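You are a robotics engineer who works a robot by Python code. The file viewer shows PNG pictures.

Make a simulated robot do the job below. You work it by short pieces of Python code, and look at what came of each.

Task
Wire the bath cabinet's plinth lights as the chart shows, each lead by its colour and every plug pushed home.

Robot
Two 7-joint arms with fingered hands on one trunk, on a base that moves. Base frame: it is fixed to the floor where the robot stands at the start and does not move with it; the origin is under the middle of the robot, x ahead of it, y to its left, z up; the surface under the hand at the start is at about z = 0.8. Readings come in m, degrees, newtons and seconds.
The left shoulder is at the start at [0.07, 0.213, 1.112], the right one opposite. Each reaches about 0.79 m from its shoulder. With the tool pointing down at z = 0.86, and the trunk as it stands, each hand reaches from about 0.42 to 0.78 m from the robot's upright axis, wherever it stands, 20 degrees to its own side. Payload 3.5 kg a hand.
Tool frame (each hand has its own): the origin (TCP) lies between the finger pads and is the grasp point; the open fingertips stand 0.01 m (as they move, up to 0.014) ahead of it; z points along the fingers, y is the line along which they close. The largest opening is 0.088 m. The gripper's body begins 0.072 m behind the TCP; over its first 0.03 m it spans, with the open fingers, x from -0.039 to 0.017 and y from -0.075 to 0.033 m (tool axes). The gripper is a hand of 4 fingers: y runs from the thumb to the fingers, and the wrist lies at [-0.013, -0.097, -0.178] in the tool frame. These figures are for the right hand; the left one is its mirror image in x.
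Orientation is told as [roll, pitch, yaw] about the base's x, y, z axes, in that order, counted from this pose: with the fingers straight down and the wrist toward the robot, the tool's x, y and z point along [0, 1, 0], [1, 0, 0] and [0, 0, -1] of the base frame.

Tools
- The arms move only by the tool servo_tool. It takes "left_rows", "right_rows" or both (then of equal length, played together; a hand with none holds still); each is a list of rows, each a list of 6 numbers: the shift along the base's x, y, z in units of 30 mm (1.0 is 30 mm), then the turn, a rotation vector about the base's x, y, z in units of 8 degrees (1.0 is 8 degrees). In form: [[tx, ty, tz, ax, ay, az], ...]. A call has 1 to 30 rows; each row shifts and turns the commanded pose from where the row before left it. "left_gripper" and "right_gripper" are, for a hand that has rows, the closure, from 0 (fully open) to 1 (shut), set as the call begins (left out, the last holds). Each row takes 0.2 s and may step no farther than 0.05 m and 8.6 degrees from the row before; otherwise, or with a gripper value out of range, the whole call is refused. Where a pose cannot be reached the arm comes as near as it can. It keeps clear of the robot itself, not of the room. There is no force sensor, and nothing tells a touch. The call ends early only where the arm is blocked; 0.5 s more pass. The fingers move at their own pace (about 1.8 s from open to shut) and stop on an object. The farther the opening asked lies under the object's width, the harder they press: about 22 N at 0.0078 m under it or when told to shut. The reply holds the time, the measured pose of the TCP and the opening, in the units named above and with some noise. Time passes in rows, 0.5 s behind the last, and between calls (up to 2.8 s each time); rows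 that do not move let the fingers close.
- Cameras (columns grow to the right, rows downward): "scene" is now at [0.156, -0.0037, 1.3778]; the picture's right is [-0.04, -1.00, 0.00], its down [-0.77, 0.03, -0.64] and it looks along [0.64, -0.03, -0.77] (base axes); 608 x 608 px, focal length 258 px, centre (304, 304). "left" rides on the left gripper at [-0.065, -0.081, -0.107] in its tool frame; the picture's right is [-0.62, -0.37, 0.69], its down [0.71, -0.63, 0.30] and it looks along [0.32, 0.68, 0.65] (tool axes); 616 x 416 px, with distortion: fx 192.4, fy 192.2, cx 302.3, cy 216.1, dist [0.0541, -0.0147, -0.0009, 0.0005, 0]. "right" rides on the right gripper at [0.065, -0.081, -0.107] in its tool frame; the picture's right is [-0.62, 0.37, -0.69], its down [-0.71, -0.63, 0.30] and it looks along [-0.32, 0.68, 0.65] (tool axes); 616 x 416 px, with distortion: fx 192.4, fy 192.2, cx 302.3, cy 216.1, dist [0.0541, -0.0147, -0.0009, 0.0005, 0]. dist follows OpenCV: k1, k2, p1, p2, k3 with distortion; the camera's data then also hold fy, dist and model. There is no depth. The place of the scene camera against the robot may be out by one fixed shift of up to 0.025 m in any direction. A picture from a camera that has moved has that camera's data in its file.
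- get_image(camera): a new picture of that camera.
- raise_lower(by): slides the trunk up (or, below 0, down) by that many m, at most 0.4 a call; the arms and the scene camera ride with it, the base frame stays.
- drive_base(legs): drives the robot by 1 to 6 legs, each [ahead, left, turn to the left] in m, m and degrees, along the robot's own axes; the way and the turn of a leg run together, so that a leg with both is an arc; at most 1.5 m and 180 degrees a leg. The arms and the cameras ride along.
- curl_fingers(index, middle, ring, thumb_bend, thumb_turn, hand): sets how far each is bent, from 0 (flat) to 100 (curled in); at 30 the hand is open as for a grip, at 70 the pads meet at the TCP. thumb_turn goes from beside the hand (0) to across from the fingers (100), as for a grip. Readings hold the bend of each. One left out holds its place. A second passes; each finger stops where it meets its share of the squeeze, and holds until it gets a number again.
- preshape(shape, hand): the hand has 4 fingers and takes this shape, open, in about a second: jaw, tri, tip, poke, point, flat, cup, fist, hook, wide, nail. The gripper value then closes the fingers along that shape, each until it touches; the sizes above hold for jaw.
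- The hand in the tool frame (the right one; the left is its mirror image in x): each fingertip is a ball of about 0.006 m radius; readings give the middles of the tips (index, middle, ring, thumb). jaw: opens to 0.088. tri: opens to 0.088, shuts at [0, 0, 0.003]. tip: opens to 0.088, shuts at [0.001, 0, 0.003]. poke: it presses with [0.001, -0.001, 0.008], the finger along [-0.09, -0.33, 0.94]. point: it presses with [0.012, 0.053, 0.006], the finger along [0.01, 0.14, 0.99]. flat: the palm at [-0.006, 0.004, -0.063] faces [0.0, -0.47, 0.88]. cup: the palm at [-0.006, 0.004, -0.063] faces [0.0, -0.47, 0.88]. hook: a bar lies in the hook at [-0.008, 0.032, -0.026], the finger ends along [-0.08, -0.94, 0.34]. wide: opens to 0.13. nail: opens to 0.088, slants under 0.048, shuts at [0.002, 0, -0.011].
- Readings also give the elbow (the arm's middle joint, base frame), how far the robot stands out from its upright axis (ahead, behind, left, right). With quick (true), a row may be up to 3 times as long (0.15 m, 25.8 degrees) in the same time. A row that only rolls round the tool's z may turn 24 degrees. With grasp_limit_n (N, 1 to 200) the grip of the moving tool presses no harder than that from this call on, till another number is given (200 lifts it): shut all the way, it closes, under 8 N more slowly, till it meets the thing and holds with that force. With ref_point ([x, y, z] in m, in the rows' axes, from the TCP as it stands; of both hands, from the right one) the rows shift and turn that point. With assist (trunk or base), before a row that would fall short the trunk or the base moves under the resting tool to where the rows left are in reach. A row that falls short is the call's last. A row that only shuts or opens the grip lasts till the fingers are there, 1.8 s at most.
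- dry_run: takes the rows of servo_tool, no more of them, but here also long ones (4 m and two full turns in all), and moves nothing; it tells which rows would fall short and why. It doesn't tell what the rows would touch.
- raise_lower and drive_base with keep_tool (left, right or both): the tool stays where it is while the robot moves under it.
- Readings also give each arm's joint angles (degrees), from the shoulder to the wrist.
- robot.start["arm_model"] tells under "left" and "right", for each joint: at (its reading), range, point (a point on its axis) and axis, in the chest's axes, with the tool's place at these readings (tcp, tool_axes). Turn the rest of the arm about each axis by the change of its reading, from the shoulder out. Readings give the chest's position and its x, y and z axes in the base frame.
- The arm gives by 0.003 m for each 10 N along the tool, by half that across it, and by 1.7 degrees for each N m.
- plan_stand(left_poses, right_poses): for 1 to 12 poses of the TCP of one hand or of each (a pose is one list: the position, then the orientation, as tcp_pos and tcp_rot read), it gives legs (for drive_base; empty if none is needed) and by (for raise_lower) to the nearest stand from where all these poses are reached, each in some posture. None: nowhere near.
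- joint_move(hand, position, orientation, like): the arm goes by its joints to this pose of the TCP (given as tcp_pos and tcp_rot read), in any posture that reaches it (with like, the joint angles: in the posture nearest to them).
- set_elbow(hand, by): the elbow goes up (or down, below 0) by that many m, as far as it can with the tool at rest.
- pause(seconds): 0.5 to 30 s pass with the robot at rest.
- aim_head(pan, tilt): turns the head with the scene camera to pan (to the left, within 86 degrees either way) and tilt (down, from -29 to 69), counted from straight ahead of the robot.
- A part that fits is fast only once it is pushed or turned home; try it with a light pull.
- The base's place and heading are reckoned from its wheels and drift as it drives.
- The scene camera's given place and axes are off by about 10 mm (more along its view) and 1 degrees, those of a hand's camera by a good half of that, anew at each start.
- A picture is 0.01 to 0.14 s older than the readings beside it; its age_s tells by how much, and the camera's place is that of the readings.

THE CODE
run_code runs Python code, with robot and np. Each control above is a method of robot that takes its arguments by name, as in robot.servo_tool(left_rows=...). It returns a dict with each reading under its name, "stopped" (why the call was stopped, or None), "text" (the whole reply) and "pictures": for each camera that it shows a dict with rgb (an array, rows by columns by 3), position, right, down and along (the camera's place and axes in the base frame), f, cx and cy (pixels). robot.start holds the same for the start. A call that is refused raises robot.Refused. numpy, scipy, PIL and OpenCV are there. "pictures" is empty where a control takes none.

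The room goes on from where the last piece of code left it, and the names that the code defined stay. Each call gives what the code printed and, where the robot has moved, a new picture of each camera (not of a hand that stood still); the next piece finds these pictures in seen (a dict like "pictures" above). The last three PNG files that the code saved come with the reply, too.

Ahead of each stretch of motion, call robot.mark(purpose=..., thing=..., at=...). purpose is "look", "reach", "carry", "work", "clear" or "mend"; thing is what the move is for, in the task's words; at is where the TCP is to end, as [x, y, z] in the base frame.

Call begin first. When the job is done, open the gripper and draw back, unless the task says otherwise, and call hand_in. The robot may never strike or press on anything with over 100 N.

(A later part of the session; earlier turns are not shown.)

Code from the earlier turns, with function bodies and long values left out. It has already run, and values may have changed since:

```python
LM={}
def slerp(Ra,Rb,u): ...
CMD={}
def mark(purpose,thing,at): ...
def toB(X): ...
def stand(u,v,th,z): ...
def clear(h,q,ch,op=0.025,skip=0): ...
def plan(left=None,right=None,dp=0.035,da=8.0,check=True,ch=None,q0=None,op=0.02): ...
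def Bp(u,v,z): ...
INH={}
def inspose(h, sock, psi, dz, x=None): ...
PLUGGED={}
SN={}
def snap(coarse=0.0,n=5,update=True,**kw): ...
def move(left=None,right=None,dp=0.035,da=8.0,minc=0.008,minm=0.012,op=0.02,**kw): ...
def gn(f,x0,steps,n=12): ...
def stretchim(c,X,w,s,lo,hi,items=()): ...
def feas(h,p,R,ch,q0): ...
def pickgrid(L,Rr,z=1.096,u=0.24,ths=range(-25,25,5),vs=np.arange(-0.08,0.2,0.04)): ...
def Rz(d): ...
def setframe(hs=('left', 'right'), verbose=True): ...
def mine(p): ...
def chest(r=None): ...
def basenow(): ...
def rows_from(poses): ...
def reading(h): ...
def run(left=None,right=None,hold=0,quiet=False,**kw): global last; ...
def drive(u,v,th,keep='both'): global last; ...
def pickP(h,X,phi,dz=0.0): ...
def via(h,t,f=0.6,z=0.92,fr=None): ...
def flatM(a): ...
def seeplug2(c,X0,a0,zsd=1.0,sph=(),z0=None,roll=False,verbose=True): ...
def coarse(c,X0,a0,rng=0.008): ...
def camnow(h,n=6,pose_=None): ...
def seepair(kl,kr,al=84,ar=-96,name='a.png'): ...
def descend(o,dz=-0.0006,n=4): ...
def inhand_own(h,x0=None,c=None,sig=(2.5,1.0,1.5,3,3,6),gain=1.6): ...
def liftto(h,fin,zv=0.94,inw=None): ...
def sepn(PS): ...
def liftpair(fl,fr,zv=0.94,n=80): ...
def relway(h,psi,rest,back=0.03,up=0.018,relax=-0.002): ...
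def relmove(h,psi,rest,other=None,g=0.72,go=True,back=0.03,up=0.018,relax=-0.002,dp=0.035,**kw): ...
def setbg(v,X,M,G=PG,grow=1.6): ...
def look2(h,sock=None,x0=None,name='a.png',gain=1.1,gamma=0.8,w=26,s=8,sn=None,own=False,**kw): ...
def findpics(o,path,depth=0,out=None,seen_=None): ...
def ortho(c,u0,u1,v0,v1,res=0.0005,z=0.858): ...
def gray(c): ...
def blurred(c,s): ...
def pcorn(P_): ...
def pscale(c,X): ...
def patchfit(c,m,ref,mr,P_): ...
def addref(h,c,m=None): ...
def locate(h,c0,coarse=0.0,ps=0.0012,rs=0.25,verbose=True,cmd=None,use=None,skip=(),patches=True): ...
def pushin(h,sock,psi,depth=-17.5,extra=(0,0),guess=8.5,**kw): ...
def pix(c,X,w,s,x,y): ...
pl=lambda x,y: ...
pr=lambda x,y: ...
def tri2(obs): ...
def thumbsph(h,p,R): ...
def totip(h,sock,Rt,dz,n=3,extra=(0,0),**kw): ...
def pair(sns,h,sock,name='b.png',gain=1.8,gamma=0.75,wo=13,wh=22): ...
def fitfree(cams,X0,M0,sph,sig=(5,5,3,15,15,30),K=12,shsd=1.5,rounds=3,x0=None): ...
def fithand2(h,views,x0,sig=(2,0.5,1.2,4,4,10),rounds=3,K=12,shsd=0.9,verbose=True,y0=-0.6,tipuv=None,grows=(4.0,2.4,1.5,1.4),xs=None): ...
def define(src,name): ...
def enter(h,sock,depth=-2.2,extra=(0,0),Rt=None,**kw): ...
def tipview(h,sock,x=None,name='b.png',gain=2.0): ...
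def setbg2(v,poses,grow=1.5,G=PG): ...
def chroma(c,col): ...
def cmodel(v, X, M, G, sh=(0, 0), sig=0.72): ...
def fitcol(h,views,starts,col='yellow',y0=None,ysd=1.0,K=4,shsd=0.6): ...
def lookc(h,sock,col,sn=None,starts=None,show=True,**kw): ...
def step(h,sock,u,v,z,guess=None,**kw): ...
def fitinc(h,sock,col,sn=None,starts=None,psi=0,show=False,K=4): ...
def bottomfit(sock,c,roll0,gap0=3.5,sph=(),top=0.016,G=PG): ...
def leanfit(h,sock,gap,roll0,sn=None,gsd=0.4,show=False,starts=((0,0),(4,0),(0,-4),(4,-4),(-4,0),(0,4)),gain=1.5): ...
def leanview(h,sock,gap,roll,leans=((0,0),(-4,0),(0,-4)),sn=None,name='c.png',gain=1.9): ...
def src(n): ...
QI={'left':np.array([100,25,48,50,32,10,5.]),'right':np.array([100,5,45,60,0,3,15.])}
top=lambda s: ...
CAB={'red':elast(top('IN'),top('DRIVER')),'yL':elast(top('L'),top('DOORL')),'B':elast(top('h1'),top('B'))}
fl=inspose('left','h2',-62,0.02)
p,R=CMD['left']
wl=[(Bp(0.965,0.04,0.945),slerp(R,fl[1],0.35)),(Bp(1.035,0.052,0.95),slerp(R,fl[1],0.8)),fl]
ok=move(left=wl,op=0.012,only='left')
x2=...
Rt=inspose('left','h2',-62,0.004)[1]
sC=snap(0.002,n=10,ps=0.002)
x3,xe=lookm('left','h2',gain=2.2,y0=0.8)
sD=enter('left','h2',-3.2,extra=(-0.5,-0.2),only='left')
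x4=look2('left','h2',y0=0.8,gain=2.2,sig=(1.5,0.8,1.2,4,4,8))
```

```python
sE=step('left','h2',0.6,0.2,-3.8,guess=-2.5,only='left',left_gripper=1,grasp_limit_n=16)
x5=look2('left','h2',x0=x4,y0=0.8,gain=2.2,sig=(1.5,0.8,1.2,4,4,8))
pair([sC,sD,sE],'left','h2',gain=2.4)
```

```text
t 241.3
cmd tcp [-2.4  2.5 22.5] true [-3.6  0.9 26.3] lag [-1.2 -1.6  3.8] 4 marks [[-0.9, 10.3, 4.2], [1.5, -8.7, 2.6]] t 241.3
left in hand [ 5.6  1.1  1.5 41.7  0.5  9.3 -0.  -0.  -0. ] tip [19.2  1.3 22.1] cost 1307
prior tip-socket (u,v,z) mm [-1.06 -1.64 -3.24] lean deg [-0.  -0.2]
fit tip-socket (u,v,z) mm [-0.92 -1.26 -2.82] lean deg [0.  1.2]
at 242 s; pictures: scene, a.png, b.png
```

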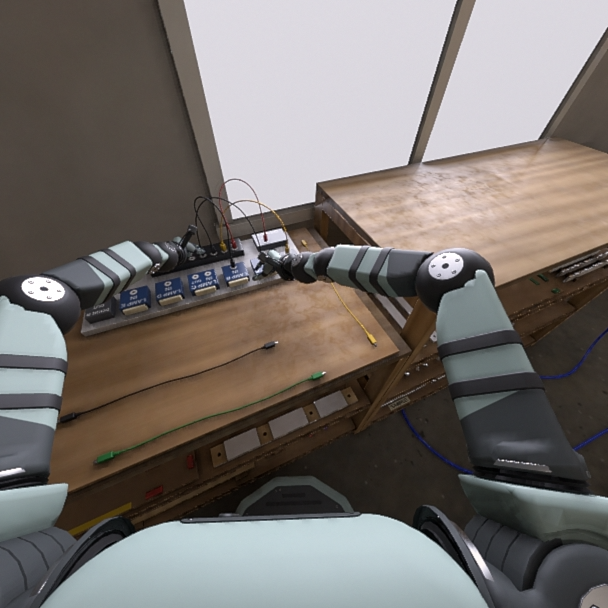

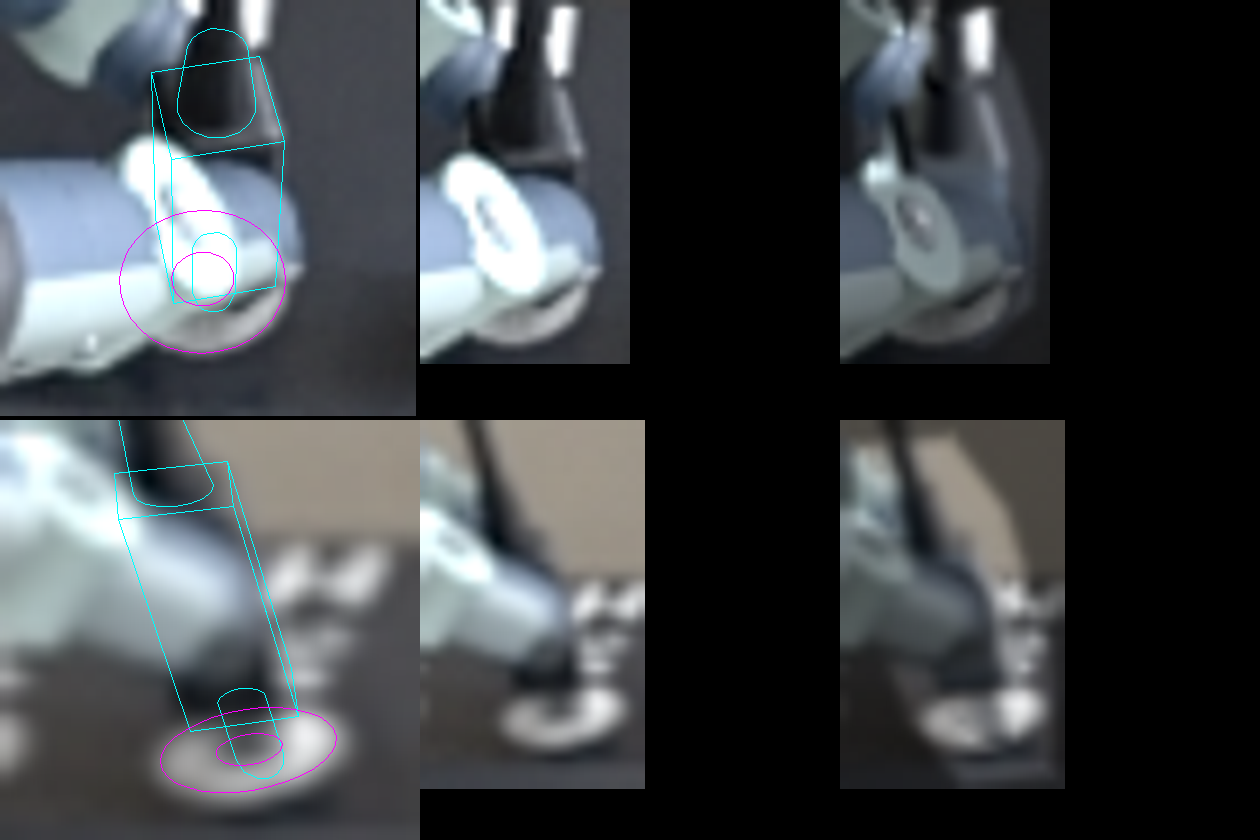

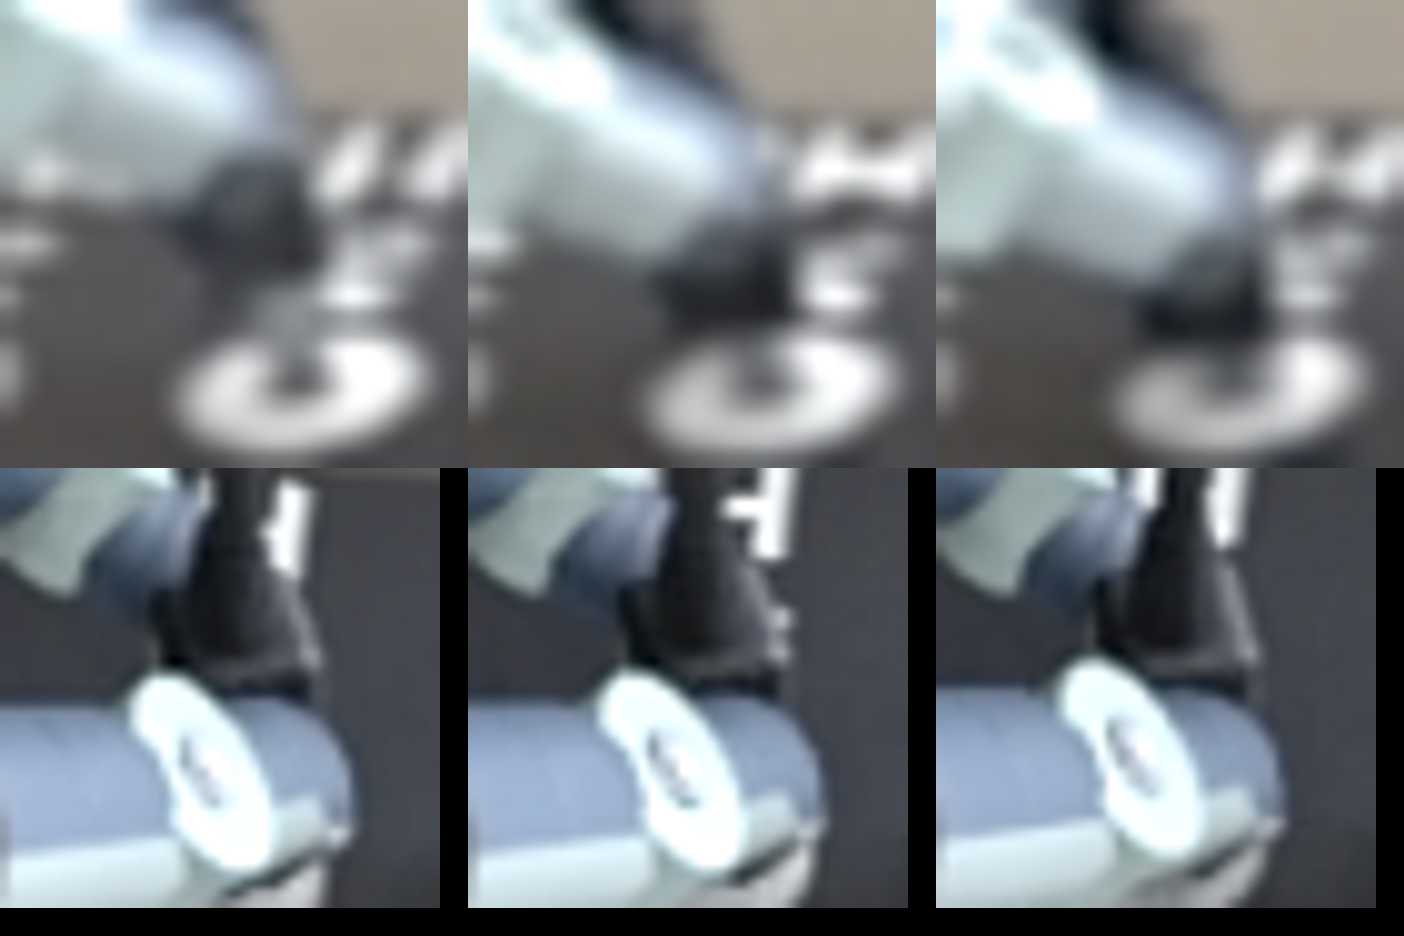

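```python
sF=step('left','h2',0.2,1.2,-12.0,guess=-7,only='left',left_gripper=1,grasp_limit_n=22)
pair([sD,sE,sF],'left','h2',gain=2.4)
leanview('left','h2',1.0,-70,leans=((0,0),(3,0)),gain=2.2)
g,v=bottomfit('h2',SN['right']['c'],-70,sph=thumbsph('left',SN['left']['p'],SN['left']['R']))
```

```text
t 242.6
cmd tcp [-2.2  3.7 10.5] true [-2.   3.  19.2] lag [ 0.2 -0.7  8.7] 5 marks [[-0.9, 10.3, 4.2], [-1.6, -7.9, 1.8]] t 242.6
h2 [(157, [2.4, 0.2, -0.4, -72.8, 0.1, 0.1, 0.7]), (158, [2.5, 0.1, -0.3, -72.9, 0.1, 0.1, 0.7]), (158, [2.5, 0.4, -0.5, -72.5, 0.2, 0.1, 0.7])]
at 243 s; pictures: scene, left, b.png, c.png
```

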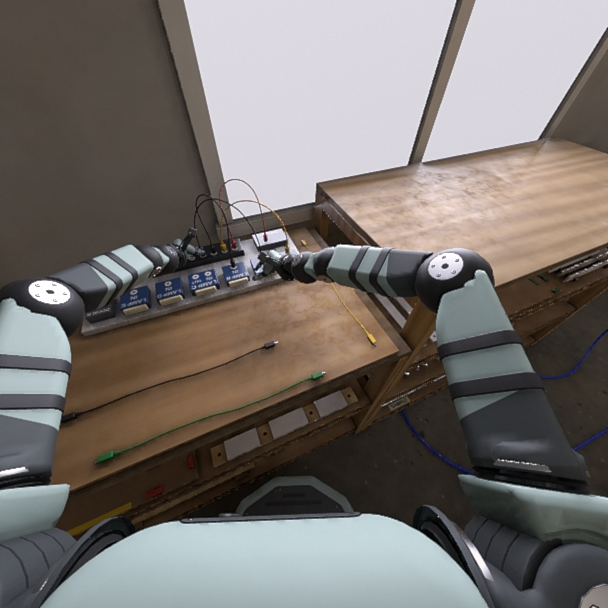

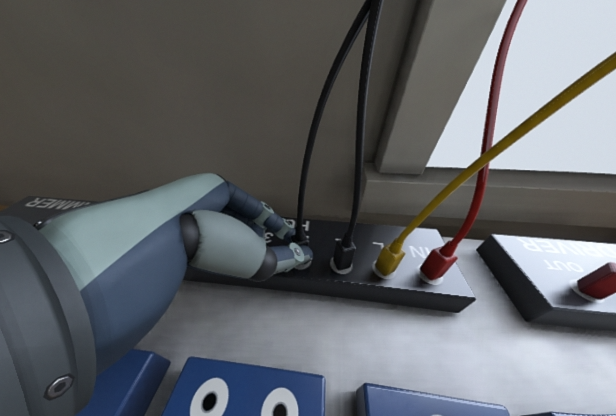

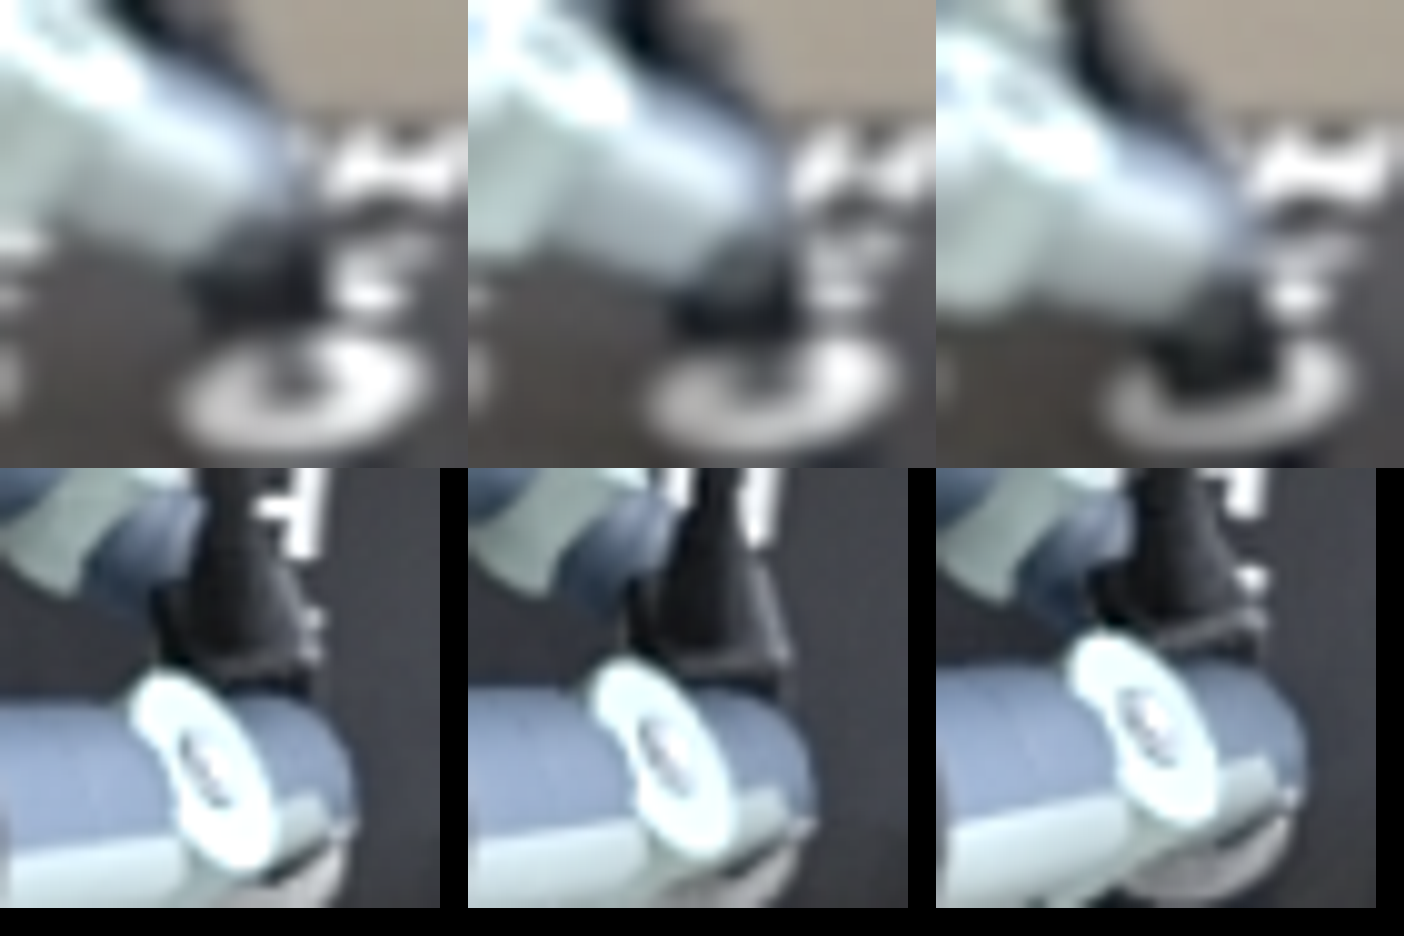

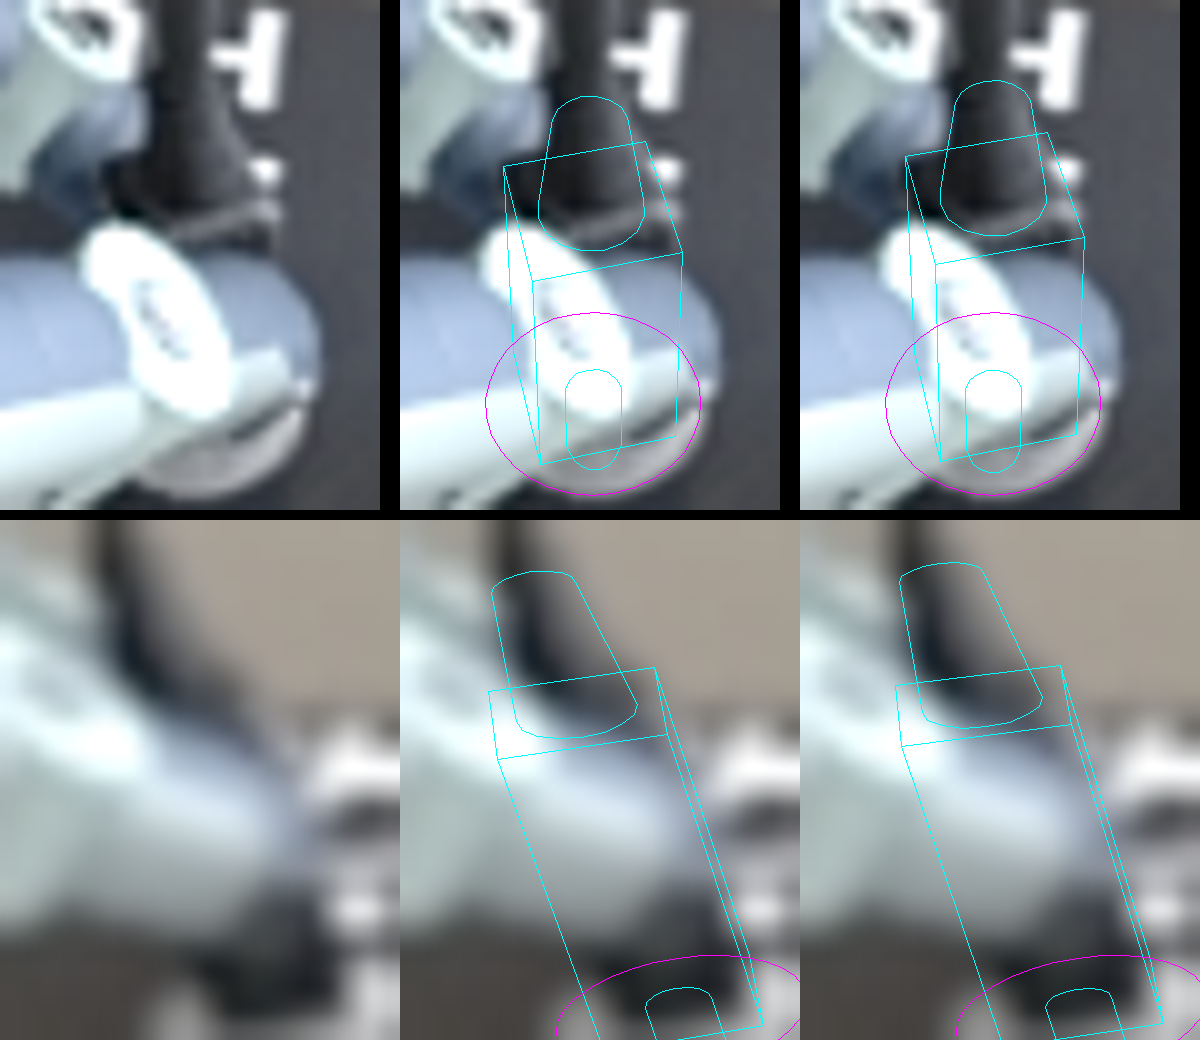

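```python
define('''
def repress(h,sock,u,v,dz=0.0,un=7.0):
    p,R=CMD[h];d=dB(u,v,0)
    run(**{h:[(p,R),(p+d*0.3+[0,0,un*0.00093],R),(p+d+[0,0,un/1000],R),(p+d+[0,0,(un*0.4+dz*0.6)/1000],R),(p+d+[0,0,dz/1000],R)]},quiet=True,only=h)
    ZC[h]=ZC[h]+[u,v,dz];CMD[h]=(p+d,R)
    sn=snap(0.003,n=8,ps=0.003,verbose=False);t=tcpoff(h,sock);print('cmd',ZC[h].round(1),'true',t,'lag',(t-ZC[h]).round(1),(np.array(last[h+'_fingertips'])[[0,3]]*1000).round(1).tolist());return sn
''','repress')
sF2=repress('left','h2',-2.0,-1.0,-0.5)
pair([sE,sF,sF2],'left','h2',gain=2.4)
leanview('left','h2',1.0,-66,leans=((0,0),(3,0)),gain=2.2)
g,v=bottomfit('h2',SN['right']['c'],-70,sph=thumbsph('left',SN['left']['p'],SN['left']['R']))
```

```text
t 243.6
cmd [-4.2  2.7 10. ] true [-3.7  1.7 19.5] lag [ 0.5 -1.   9.5] [[-2.0, 10.6, 4.0], [0.3, -8.3, 1.6]]
h2 [(158, [1.5, 0.2, -0.4, -72.9, 0.1, 0.1, 0.7]), (159, [2.5, 0.3, -0.4, -74.2, 0.2, 0.0, 0.7]), (159, [2.5, 0.5, -0.7, -74.8, 0.1, 0.0, 0.7])]
at 244 s; pictures: scene, b.png, c.png
```

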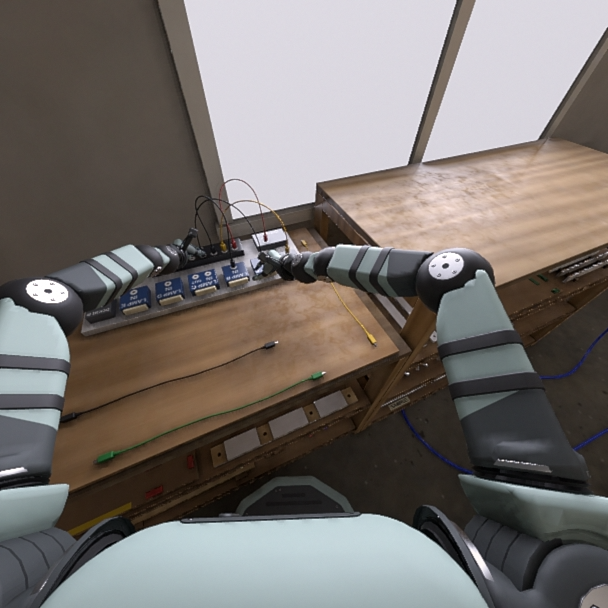

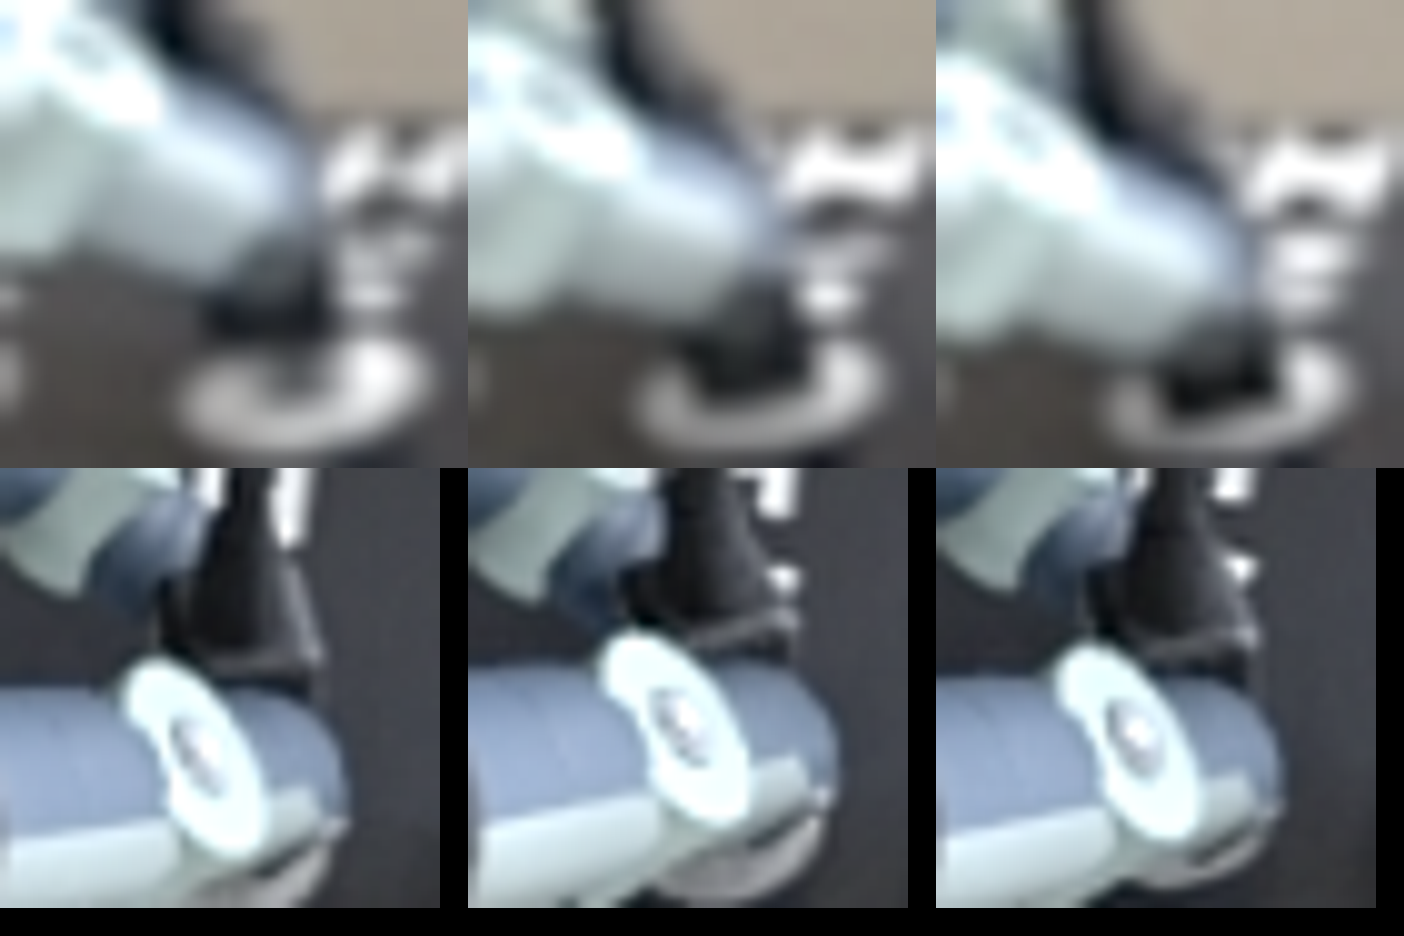

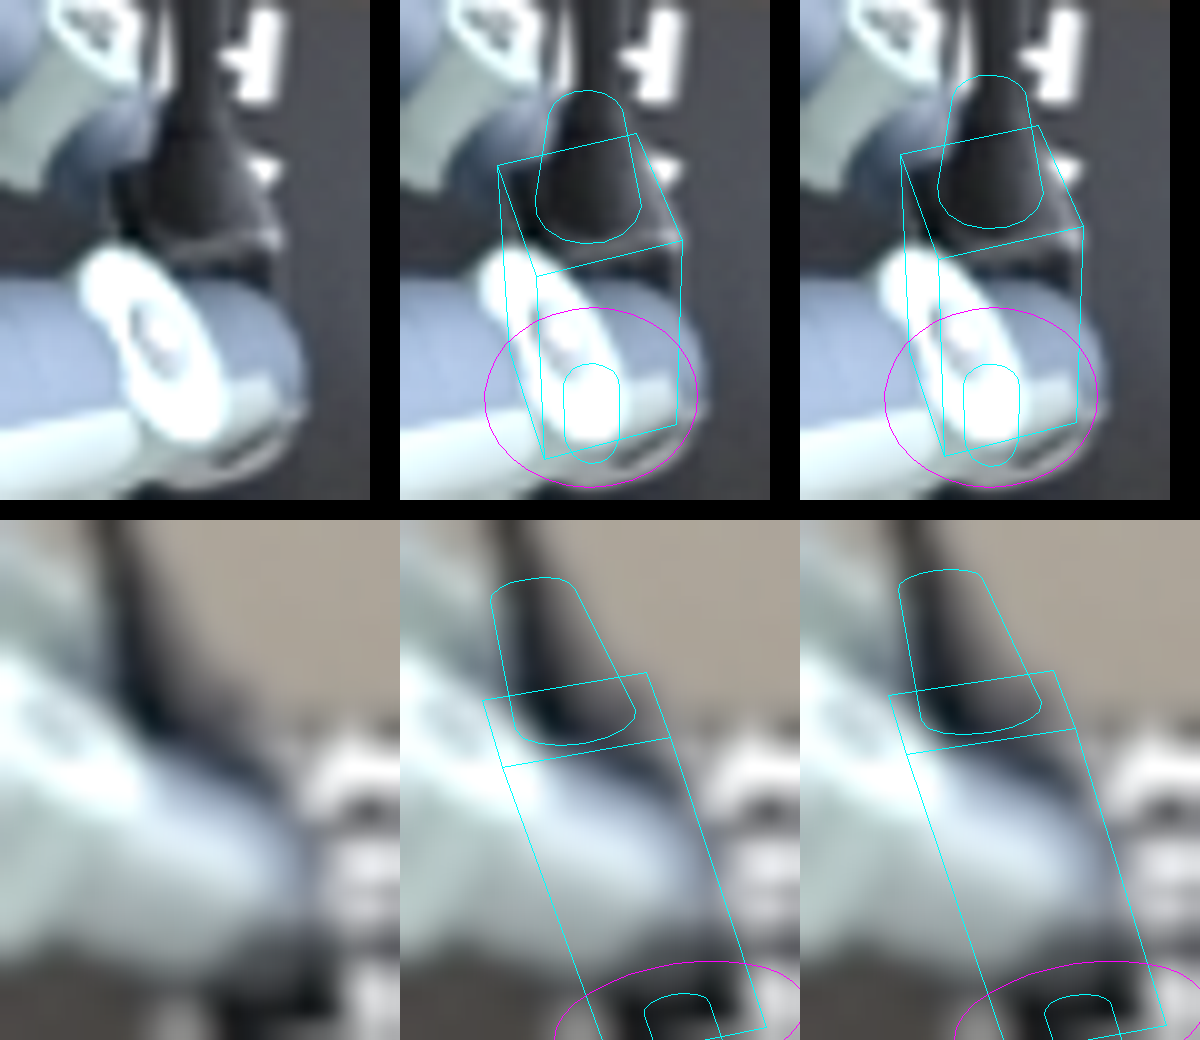

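```python
sG=step('left','h2',0.7,0.0,13.2,guess=2.2,only='left')
pair([sF,sF2,sG],'left','h2',gain=2.4)
for u in(0.238,0.2,0.16):
    print('u',u);pickgrid('aL','aR',u=u,vs=np.arange(0.14,0.27,0.04),ths=range(-25,10,5))
    insgrid('right','D',(45,60),np.arange(0.14,0.27,0.04),range(-25,10,5),u=u)
```

```text
t 244.7
cmd tcp [-3.5  2.7 23.2] true [-4.9  1.6 21.5] lag [-1.4 -1.1 -1.7] 4 marks [[-1.5, 9.9, 4.9], [1.7, -6.8, 2.1]] t 244.7
u 0.238
     th         -25         -20         -15         -10          -5           0           5
v  0.14   3   .  28   6   .  15  10   3   7  10   4   7  10   6   7  10   5   7   7   4   7
v  0.18   5   3  18   9   3  14   8   5  13   8   9  11   8   9  10   5   7   9   3   6   8
v  0.22   9   4  24   8   7  22   7  11  20   6  14  19   4  12  17   3  11  14   .   9  16
v  0.26   7   7  32   6  12  31   5  16  30   3  19  28   .  17  27   .  15  32   .  14  40
right D psis (45, 60)
     th       -25       -20       -15       -10        -5         0         5
v  0.14 |   .   . |   .   . |   .   . |   3   3 |   6  13 |  16  22 |  24  30
v  0.18 |   .   . |   .   . |   .   . |   3   9 |  14  19 |  23  28 |  30  36
v  0.22 |   .   . |   .   . |   3   . |  11  16 |  20  25 |  29  33 |  36  41
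v  0.26 |   .   . |   .   . |   7   8 |  17  21 |  26  30 |  34  38 |  42  46
u 0.2
     th         -25         -20         -15         -10          -5           0           5
v  0.14  10   .  31  13   3  17  13   3  13  13   4  13  14   8  13  12   9  13   8   8  13
v  0.18  12   3  23  11   3  18  11   5  17  11   9  16  11  14  16   7  12  15   4  11  14
v  0.22  10   4  26   9   5  23   9  10  23   9  15  22   6  18  21   3  16  20   3  15  17
v  0.26   8   6  32   7   9  30   7  15  30   6  20  30   3  23  29   .  22  30   .  20  39
right D psis (45, 60)
     th       -25       -20       -15       -10        -5         0         5
v  0.14 |   .   . |   .   . |   .   . |   .   . |   .   . |   8  13 |  18  25
v  0.18 |   .   . |   .   . |   .   . |   .   . |   4   . |  15  21 |  25  31
v  0.22 |   .   . |   .   . |   .   . |   .   . |  10  12 |  22  27 |  31  36
v  0.26 |   .   . |   .   . |   .   . |   .   . |  18  20 |  28  32 |  37  41
u 0.16
     th         -25         -20         -15         -10          -5           0           5
v  0.14  17   3  52  17   3  29  17   3  21  18   4  20  18   8  20  13  13  20   8  13  20
v  0.18  14   3  33  14   3  24  14   5  22  15   8  22  13  14  22   8  18  22   4  16  22
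v  0.22  12   3  29  12   5  26  12   8  25  12  13  26   8  19  26   3  22  26   3  21  24
v  0.26  10   3  30  10   7  30  10  12  31   7  18  32   3  23  32   3  28  29   .  27  38
right D psis (45, 60)
     th       -25       -20       -15       -10        -5         0         5
v  0.14 |   .   . |   .   . |   .   . |   .   . |   .   . |   .   . |   .   .
v  0.18 |   .   . |   .   . |   .   . |   .   . |   .   . |   .   . |   9   .
v  0.22 |   .   . |   .   . |   .   . |   .   . |   .   . |   .   . |  18   9
v  0.26 |   .   . |   .   . |   .   . |   .   . |   .   . |   .   . |  28  16
at 245 s; pictures: scene, b.png
```

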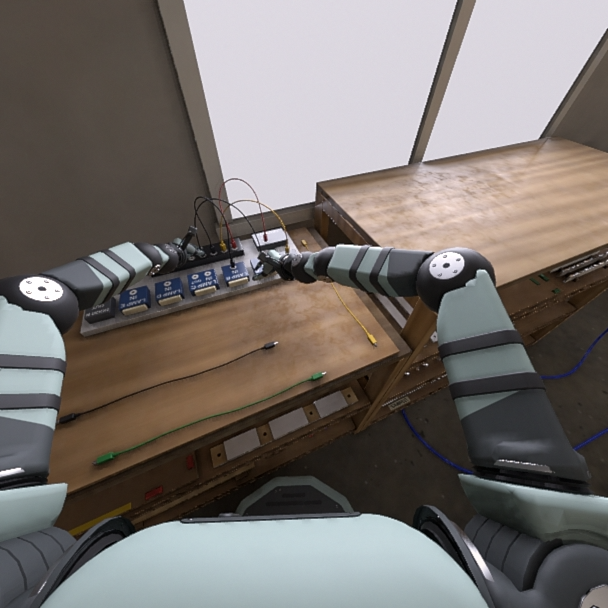

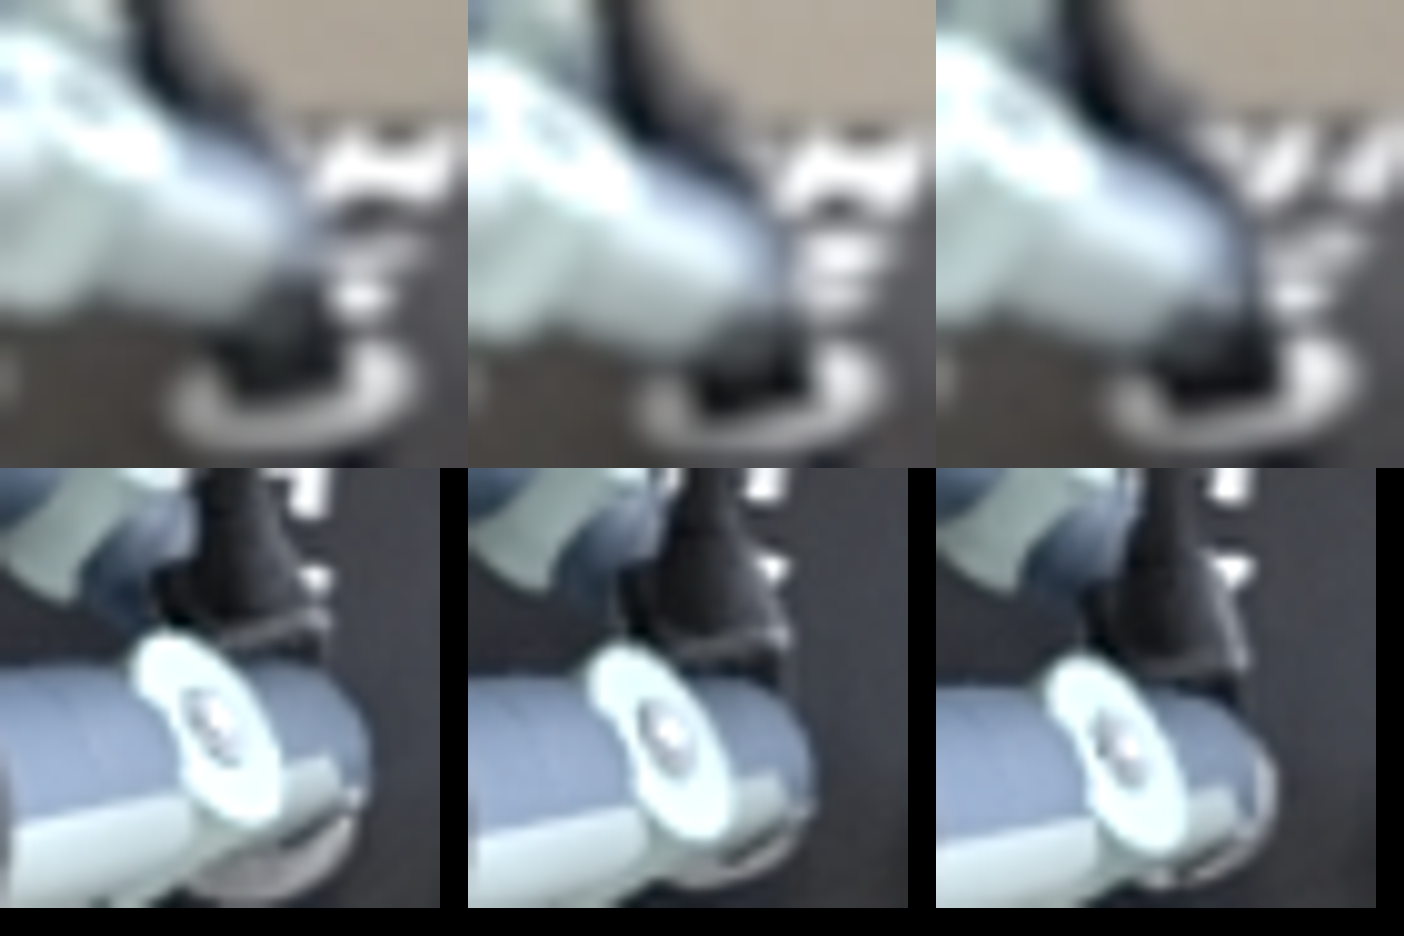

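```python
PLUGGED['h2']='black'
CAB['A']=elast(top('h2'),top('A'))
define('''
def handsph2(h,p,R,op=0.012):
    X,r_=handsph(h,p,R,op);s=1 if h=='right' else -1
    E=np.array([[-.01*s,-.05,-.11,.038],[-.012*s,-.074,-.144,.042],[-.013*s,-.097,-.178,.044],[0.0*s,.02,-.03,.009]])
    return np.vstack([X,p+E[:,:3]@R.T]),np.r_[r_,E[:,3]]
def cabclear(h,p,R,op=0.012,skip=0,cab=None,allk=False):
    X,r_=handsph2(h,p,R,op);out=[]
    for k,C in (cab or CAB).items():
        Y=np.vstack([C[0]-[0,0,0.02],C[0]-[0,0,0.01],C,(C[1:]+C[:-1])/2,C[-1]-[0,0,0.01],C[-1]-[0,0,0.02]]);rr=np.r_[0.007,0.007,np.full(2*len(C)-1,0.002),0.007,0.007]
        D=(np.linalg.norm(X[:,None]-Y[None],axis=2)-r_[:,None]-rr[None])[skip:];i,j=np.unravel_index(D.argmin(),D.shape);out.append((round(float(D.min()),3),k,int(i+skip)))
    return sorted(out) if allk else min(out)
''','cabclear')
E_={'D':elast(top('h3'),top('D')),'Ci':elast(top('h4'),top('Ci')),'g':elast(top('DIM'),top('DIMMER')),'yR':elast(top('R'),top('DOORR')),'o':elast(top('Co'),top('E'))}
def scan(h,s,have,psis,a=42):
    cab=dict(CAB);cab.update({k:E_[k] for k in have});x=np.array([6.5,0,1,a,0,0.]);o=[]
    for ps in psis:
        P1=inspose(h,s,ps,-0.008,x);P2=inspose(h,s,ps,0.015,x);c_=min(cabclear(h,*P1,cab=cab),cabclear(h,*P2,cab=cab));o.append('%d:%d%s%d'%(ps,c_[0]*1000,c_[1],c_[2]))
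    print(h,s,have,'a',a,' '.join(o))
PL_=range(-110,21,10);PR_=range(-10,91,10)
print('V');scan('left','h4',[],PL_);scan('right','Ci',[],PR_);scan('left','DIM',['Ci'],PL_);scan('right','DIMMER',['Ci'],PR_);scan('left','DIMMER',['Ci'],PL_);scan('left','R',['Ci','g'],PL_);scan('right','DOORR',['Ci','g'],PR_)
for a in(30,42,55): scan('left','h3',['Ci','g','yR'],PL_,a);scan('right','h3',['Ci','g','yR'],PR_,a)
scan('right','D',['Ci','g','yR'],PR_)
print('Y');scan('left','h3',['g','yR'],PL_)
for a in(30,42,55): scan('right','h4',['D','g','yR'],PR_,a)
scan('left','Ci',['D','g','yR'],PL_)
print('end');scan('left','Co',['D','Ci','g','yR'],PL_);scan('right','Co',['D','Ci','g','yR'],PR_);scan('right','E',['D','Ci','g','yR'],PR_);scan('left','E',['D','Ci','g','yR'],PL_)
print('straight order');scan('left','h4',['D'],range(-130,-50,10));scan('left','DIM',['D','Ci'],range(-130,-50,10));scan('left','R',['D','Ci','g'],PL_);scan('right','DIMMER',['D','Ci'],PR_);scan('left','DIMMER',['D','Ci'],PL_)
```

```text
V
left h4 [] a 42 -110:53A0 -100:55A0 -90:57A0 -80:56A1 -70:54A1 -60:52A1 -50:50A1 -40:48A1 -30:46A1 -20:37A11 -10:21A11 0:4A11 10:-12A11 20:-36B15
right Ci [] a 42 -10:49B2 0:45B2 10:41B4 20:35B4 30:29B8 40:20B8 50:11B8 60:4B9 70:-5B9 80:-13B9 90:-16B9
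left DIM ['Ci'] a 42 -110:20Ci0 -100:22Ci0 -90:24Ci0 -80:23Ci1 -70:21Ci1 -60:19Ci1 -50:17Ci1 -40:15Ci1 -30:13Ci1 -20:1Ci11 -10:-2Ci11 0:-4Ci14 10:-28Ci14 20:-35Ci14
right DIMMER ['Ci'] a 42 -10:143Ci2 0:138Ci4 10:131Ci4 20:123Ci8 30:115Ci8 40:108Ci8 50:99Ci9 60:90Ci9 70:83Ci9 80:73Ci13 90:47Ci15
left DIMMER ['Ci'] a 42 -110:158Ci0 -100:160Ci0 -90:162Ci0 -80:161Ci1 -70:159Ci1 -60:157Ci1 -50:152Ci11 -40:136Ci11 -30:119Ci11 -20:103Ci11 -10:87Ci11 0:73Ci11 10:62Ci11 20:52Ci15
left R ['Ci', 'g'] a 42 -110:-23g13 -100:-6g10 -90:7g10 -80:15g9 -70:21g1 -60:19g1 -50:17g1 -40:15g1 -30:13g1 -20:11g1 -10:10g1 0:0Ci11 10:-9Ci15 20:-38Ci15
right DOORR ['Ci', 'g'] a 42 -10:85g0 0:83g0 10:81g0 20:79g0 30:78g0 40:76g2 50:72g2 60:68g2 70:64g4 80:57g4 90:49g8
left h3 ['Ci', 'g', 'yR'] a 30 -110:-27yR10 -100:-20g9 -90:-30g9 -80:-20g9 -70:-9g8 -60:-8Ci16 -50:-6Ci16 -40:-4Ci2 -30:-12Ci11 -20:-6Ci13 -10:-21Ci13 0:-28Ci10 10:-22Ci10 20:-40B14
right h3 ['Ci', 'g', 'yR'] a 30 -10:5Ci3 0:9A2 10:-1Ci9 20:-5Ci9 30:-17Ci10 40:-31Ci10 50:-25Ci13 60:-13Ci13 70:-20B14 80:-39B14 90:-30B9
left h3 ['Ci', 'g', 'yR'] a 42 -110:-26yR13 -100:-20g9 -90:-28g9 -80:-20g9 -70:-9g9 -60:-7Ci4 -50:-12Ci11 -40:-15Ci11 -30:-8Ci12 -20:-15Ci13 -10:-33Ci13 0:-28Ci13 10:-21B14 20:-31B14
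right h3 ['Ci', 'g', 'yR'] a 42 -10:2g11 0:9A2 10:5A2 20:2A2 30:-10Ci10 40:-20Ci13 50:-37Ci13 60:-24Ci13 70:-12B14 80:-31B14 90:-27B9
left h3 ['Ci', 'g', 'yR'] a 55 -110:-26g10 -100:-19Ci9 -90:-18Ci9 -80:-14g9 -70:-13Ci11 -60:-13Ci11 -50:-11Ci4 -40:-11Ci12 -30:-10Ci14 -20:-23Ci14 -10:-27Ci13 0:-18B15 10:-41B15 20:-24A15
right h3 ['Ci', 'g', 'yR'] a 55 -10:-13g11 0:-10g11 10:3g11 20:1A4 30:-5A4 40:-11A4 50:-24Ci13 60:-26Ci13 70:-17Ci14 80:-19A9 90:-41B15
right D ['Ci', 'g', 'yR'] a 42 -10:41yR11 0:57yR11 10:74yR11 20:67Ci8 30:58Ci8 40:50Ci8 50:43Ci8 60:35Ci9 70:27Ci9 80:22Ci9 90:10Ci10
Y
left h3 ['g', 'yR'] a 42 -110:-26yR13 -100:-20g9 -90:-28g9 -80:-20g9 -70:-9g9 -60:-1g8 -50:6g8 -40:14g4 -30:13A1 -20:11A1 -10:5A11 0:-12A11 10:-21B14 20:-31B14
right h4 ['D', 'g', 'yR'] a 30 -10:-28D10 0:-28D13 10:-15D13 20:-9D11 30:-11D11 40:-4D2 50:-6D16 60:-8D16 70:-9A8 80:-21A9 90:-31A9
right h4 ['D', 'g', 'yR'] a 42 -10:-19D13 0:-38D13 10:-24D13 20:-7D12 30:-6D11 40:-19D11 50:-9D16 60:-7D4 70:-9A9 80:-19A9 90:-41B15
right h4 ['D', 'g', 'yR'] a 55 -10:-10g11 0:-22D13 10:-27D14 20:-19D14 30:-3D12 40:-11D12 50:-11D4 60:-17D11 70:-9D9 80:-14D9 90:-18D9
left Ci ['D', 'g', 'yR'] a 42 -110:-22D13 -100:-6D13 -90:11D10 -80:22D9 -70:28D9 -60:36D9 -50:43D8 -40:50D8 -30:53B11 -20:39B11 -10:25B11 0:12B11 10:0B11 20:-6B11
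end
left Co ['D', 'Ci', 'g', 'yR'] a 42 -110:-27D10 -100:-21D10 -90:-16D9 -80:-12D9 -70:-4D9 -60:6D8 -50:12D8 -40:17Ci1 -30:15Ci1 -20:13Ci1 -10:12Ci1 0:10Ci3 10:7Ci3 20:-3B11
right Co ['D', 'Ci', 'g', 'yR'] a 42 -10:6D11 0:10Ci2 10:6Ci2 20:3Ci2 30:0Ci4 40:-6Ci4 50:-9Ci4 60:-5Ci4 70:-7Ci7 80:-12Ci7 90:-9Ci7
right E ['D', 'Ci', 'g', 'yR'] a 42 -10:19yR11 0:30yR11 10:42yR11 20:43D4 30:38D4 40:29D8 50:22D8 60:11D9 70:2D9 80:-5D9 90:-8D10
left E ['D', 'Ci', 'g', 'yR'] a 42 -110:-31yR10 -100:-18yR10 -90:-10yR9 -80:-6yR9 -70:2yR9 -60:12yR9 -50:18yR8 -40:26yR8 -30:35yR8 -20:42yR4 -10:32D11 0:17D11 10:2D11 20:-13D11
straight order
left h4 ['D'] a 42 -130:16D0 -120:18D0 -110:9D11 -100:-8D11 -90:-18D11 -80:-9D12 -70:-14D13 -60:-33D13
left DIM ['D', 'Ci'] a 42 -130:16Ci0 -120:18Ci0 -110:20Ci0 -100:22Ci0 -90:7D11 -80:-8D11 -70:-14D11 -60:-3D11
left R ['D', 'Ci', 'g'] a 42 -110:-23g13 -100:-6g10 -90:7g10 -80:15g9 -70:9D11 -60:-6D11 -50:-18D11 -40:-10D11 -30:-15D13 -20:-29D13 -10:-26D13 0:-20D10 10:-10D11 20:-38Ci15
right DIMMER ['D', 'Ci'] a 42 -10:103D8 0:96D8 10:88D9 20:79D9 30:72D9 40:64D10 50:48D13 60:23D14 70:-1D14 80:-22D14 90:-30D15
left DIMMER ['D', 'Ci'] a 42 -110:144D1 -100:142D1 -90:140D1 -80:130D11 -70:114D11 -60:97D11 -50:81D11 -40:66D11 -30:53D11 -20:43D11 -10:38D14 0:13D15 10:-13D15 20:-29D15
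at 245 s; pictures: none, as the robot has not moved
```

```python
x_=np.array([6.5,0,1,42,0,0.])
for s,ps in(('h4',-110),('DIM',-95),('R',-75)):
  for z in(1.096,1.03):
    print(s,ps,'z',z);ths=range(-70,-15,10);print('      '+' '.join('%12d'%t for t in ths))
    P_=inspose('left',s,ps,-0.008,x_)
    for v in np.arange(0.08,0.33,0.06):
        row=[]
        for th in ths:
            ch=stand(0.24,v,th,z);ok,q,mg=feas('left',*P_,ch,QI['left']);cl=clear('left',q,ch,skip=9)
            row.append('%3d %3d%-5s'%(mg,cl[0]*1000,cl[1][:5]) if ok else '%12s'%'.')
        print('%5.2f '%v+' '.join(row))
```

```text
h4 -110 z 1.096
               -70          -60          -50          -40          -30          -20
 0.08            .            .            .            .            .            .
 0.14  23  31mods   25  31mods    9  32mods             .            .            .
 0.20  33  31mods   31  31mods   10  31mods             .            .            .
 0.26  36  31mods   30  31mods             .            .            .            .
 0.32  33  31mods   21  31mods             .            .            .            .
h4 -110 z 1.03
               -70          -60          -50          -40          -30          -20
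 0.08            .  20  31mods    9  31mods             .            .            .
 0.14   9  31mods   31  31mods   26  31mods             .            .            .
 0.20  21  31mods   37  31mods   28  31mods             .            .            .
 0.26  33  31mods   37  31mods   21  31mods             .            .            .
 0.32  37  31mods   31  31mods             .            .            .            .
DIM -95 z 1.096
               -70          -60          -50          -40          -30          -20
 0.08  16  31mods   44  31mods   44  31mods   36  31mods             .            .
 0.14  33  31mods   51  31mods   50  31mods   41  31mods   14  31mods             .
 0.20  38  31mods   55  31mods   52  31mods   41  31mods             .            .
 0.26  46  31mods   57  27chart  50  31mods   36  31mods             .            .
 0.32  53   9chart  54  12chart  44  17chart  21  31mods             .            .
DIM -95 z 1.03
               -70          -60          -50          -40          -30          -20
 0.08            .  32  31mods   45  31mods   42  31mods   25  31mods             .
 0.14            .  40  31mods   51  31mods   46  31mods   28  31mods             .
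 0.20  24  31mods   46  31mods   54  31mods   46  31mods   24  31mods             .
 0.26  38  31mods   52  28chart  54  19chart  41  31mods             .            .
 0.32  47  25chart  52   3chart  49   6chart  31  27chart            .            .
R -75 z 1.096
               -70          -60          -50          -40          -30          -20
 0.08            .  31  31mods   50  31mods   62  31mods   53  31mods   37  31mods 
 0.14            .  36  31mods   56  31mods   64  31mods   54  31mods   36  31mods 
 0.20  24  31mods   43  10chart  58   7chart  63  29chart  52  31mods   30  31mods 
 0.26  33  10chart  50 -19chart  61  -4chart  61  10chart  46  16chart            .
 0.32  43 -28chart  60 -29chart  63  -5chart  54  -6chart  33   2chart            .
R -75 z 1.03
               -70          -60          -50          -40          -30          -20
 0.08            .  34  31mods   48  31mods   52  31mods   57  31mods   42  31mods 
 0.14            .  35  31mods   50  31mods   49  28chart  58  31mods   41  31mods 
 0.20  28  31mods   43  25stand  52   8chart  55   3chart  56  18chart  36  31mods 
 0.26  34   9stand  48   1stand  50 -19chart  58 -13chart  50   6chart  21  31mods 
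 0.32  41 -16stand  51 -24chart  52 -34chart  57 -21chart  38   0chart            .
at 245 s; pictures: none, as the robot has not moved
```

```python
setframe()
define('''
def carried(P,goal,b0=None):
    # the pose that, riding on the base from b0 to goal, ends as P
    b0=b0 or basenow();Rr=Rz(b0[2]-goal[2]);o0=Bp(b0[0],b0[1],0);o1=Bp(goal[0],goal[1],0)
    return o0+Rr@(P[0]-o1),Rr@P[1]
def ride(goal,qs=None,b0=None,n=8):
    b0=np.array(b0 or basenow());goal=np.array(goal,float);qs=qs or {h:np.array(last[h+'_joint angles']) for h in('left','right')}
    for h in qs:
        o=[];o2=[]
        for t in np.linspace(0,1,n+1):
            ch=stand(*(b0+(goal-b0)*t));o.append(clear(h,qs[h],ch)+(round(t,2),));p,R,_=fkw(h,qs[h],ch);o2.append(cabclear(h,p,R,0.026))
        print(' ride',h,min(o),min(o2),'end B',toB(p).round(3))
''','carried')
goal=(0.2,0.19,-5,1.098)
tl=pickP('left',LM['aL'],84,0.022);tr=pickP('right',LM['aR'],-96,0.022)
up=lambda P,z:(P[0]+[0,0,z],P[1])
cl=carried(up(tl,0.03),goal);cr=carried(up(tr,0.03),goal);print(toB(cl[0]),toB(cr[0]))
p,R=CMD['left']
wl=[(Bp(0.94,0.14,0.93),slerp(R,cl[1],0.35)),cl];wr=[via('right',cr,0.5,0.905),cr]
PS=relmove('left',-62,wl,other=wr,back=0.03,up=0.02,relax=-0.001,go=False)
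ride(goal,{h:plan.Q[h][-1] for h in plan.Q})
insgrid('right','Ci',(30,40,50),[0.19],[-5],u=0.2)
```

```text
frame yaw -0.1 off at hands [[1.2, -3.1, 0.0], [2.0, -2.3, -0.1]] base [  0.239   0.056 -21.102   1.1  ]
[0.7609 0.0922 0.8726] [ 0.6492 -0.3239  0.8726]
left rows 15 ikerr [0.    0.001] clear (0.023, 'mods', 7, 1) end (0.062, 'table', 3) q [127, -9, 32, 117, 72, 11, 14] min [99, -9, 25, 51, 14, 7, 1] max [137, 40, 41, 118, 72, 19, 19]
right rows 15 ikerr [0.    0.001] clear (0.058, 'mods', 2, 1) end (0.062, 'table', 3) q [128, -10, 27, 113, 61, 18, 2] min [102, -10, 27, 70, 8, 5, -2] max [132, 10, 52, 113, 61, 18, 3]
left cables (0.009, 'A', 0, 1)
right cables (0.079, 'A', 2, 1)
mutual (0.02, 15)
every row is in reach
 ride left (0.051, 'table', 1, np.float64(0.75)) (0.215, 'B', 4) end B [0.688 0.368 0.873]
 ride right (0.051, 'table', 1, np.float64(0.75)) (0.245, 'B', 2) end B [ 0.694 -0.063  0.873]
right Ci psis (30, 40, 50)
     th            -5
v  0.19 |  15  22  25
at 245 s; pictures: scene
```

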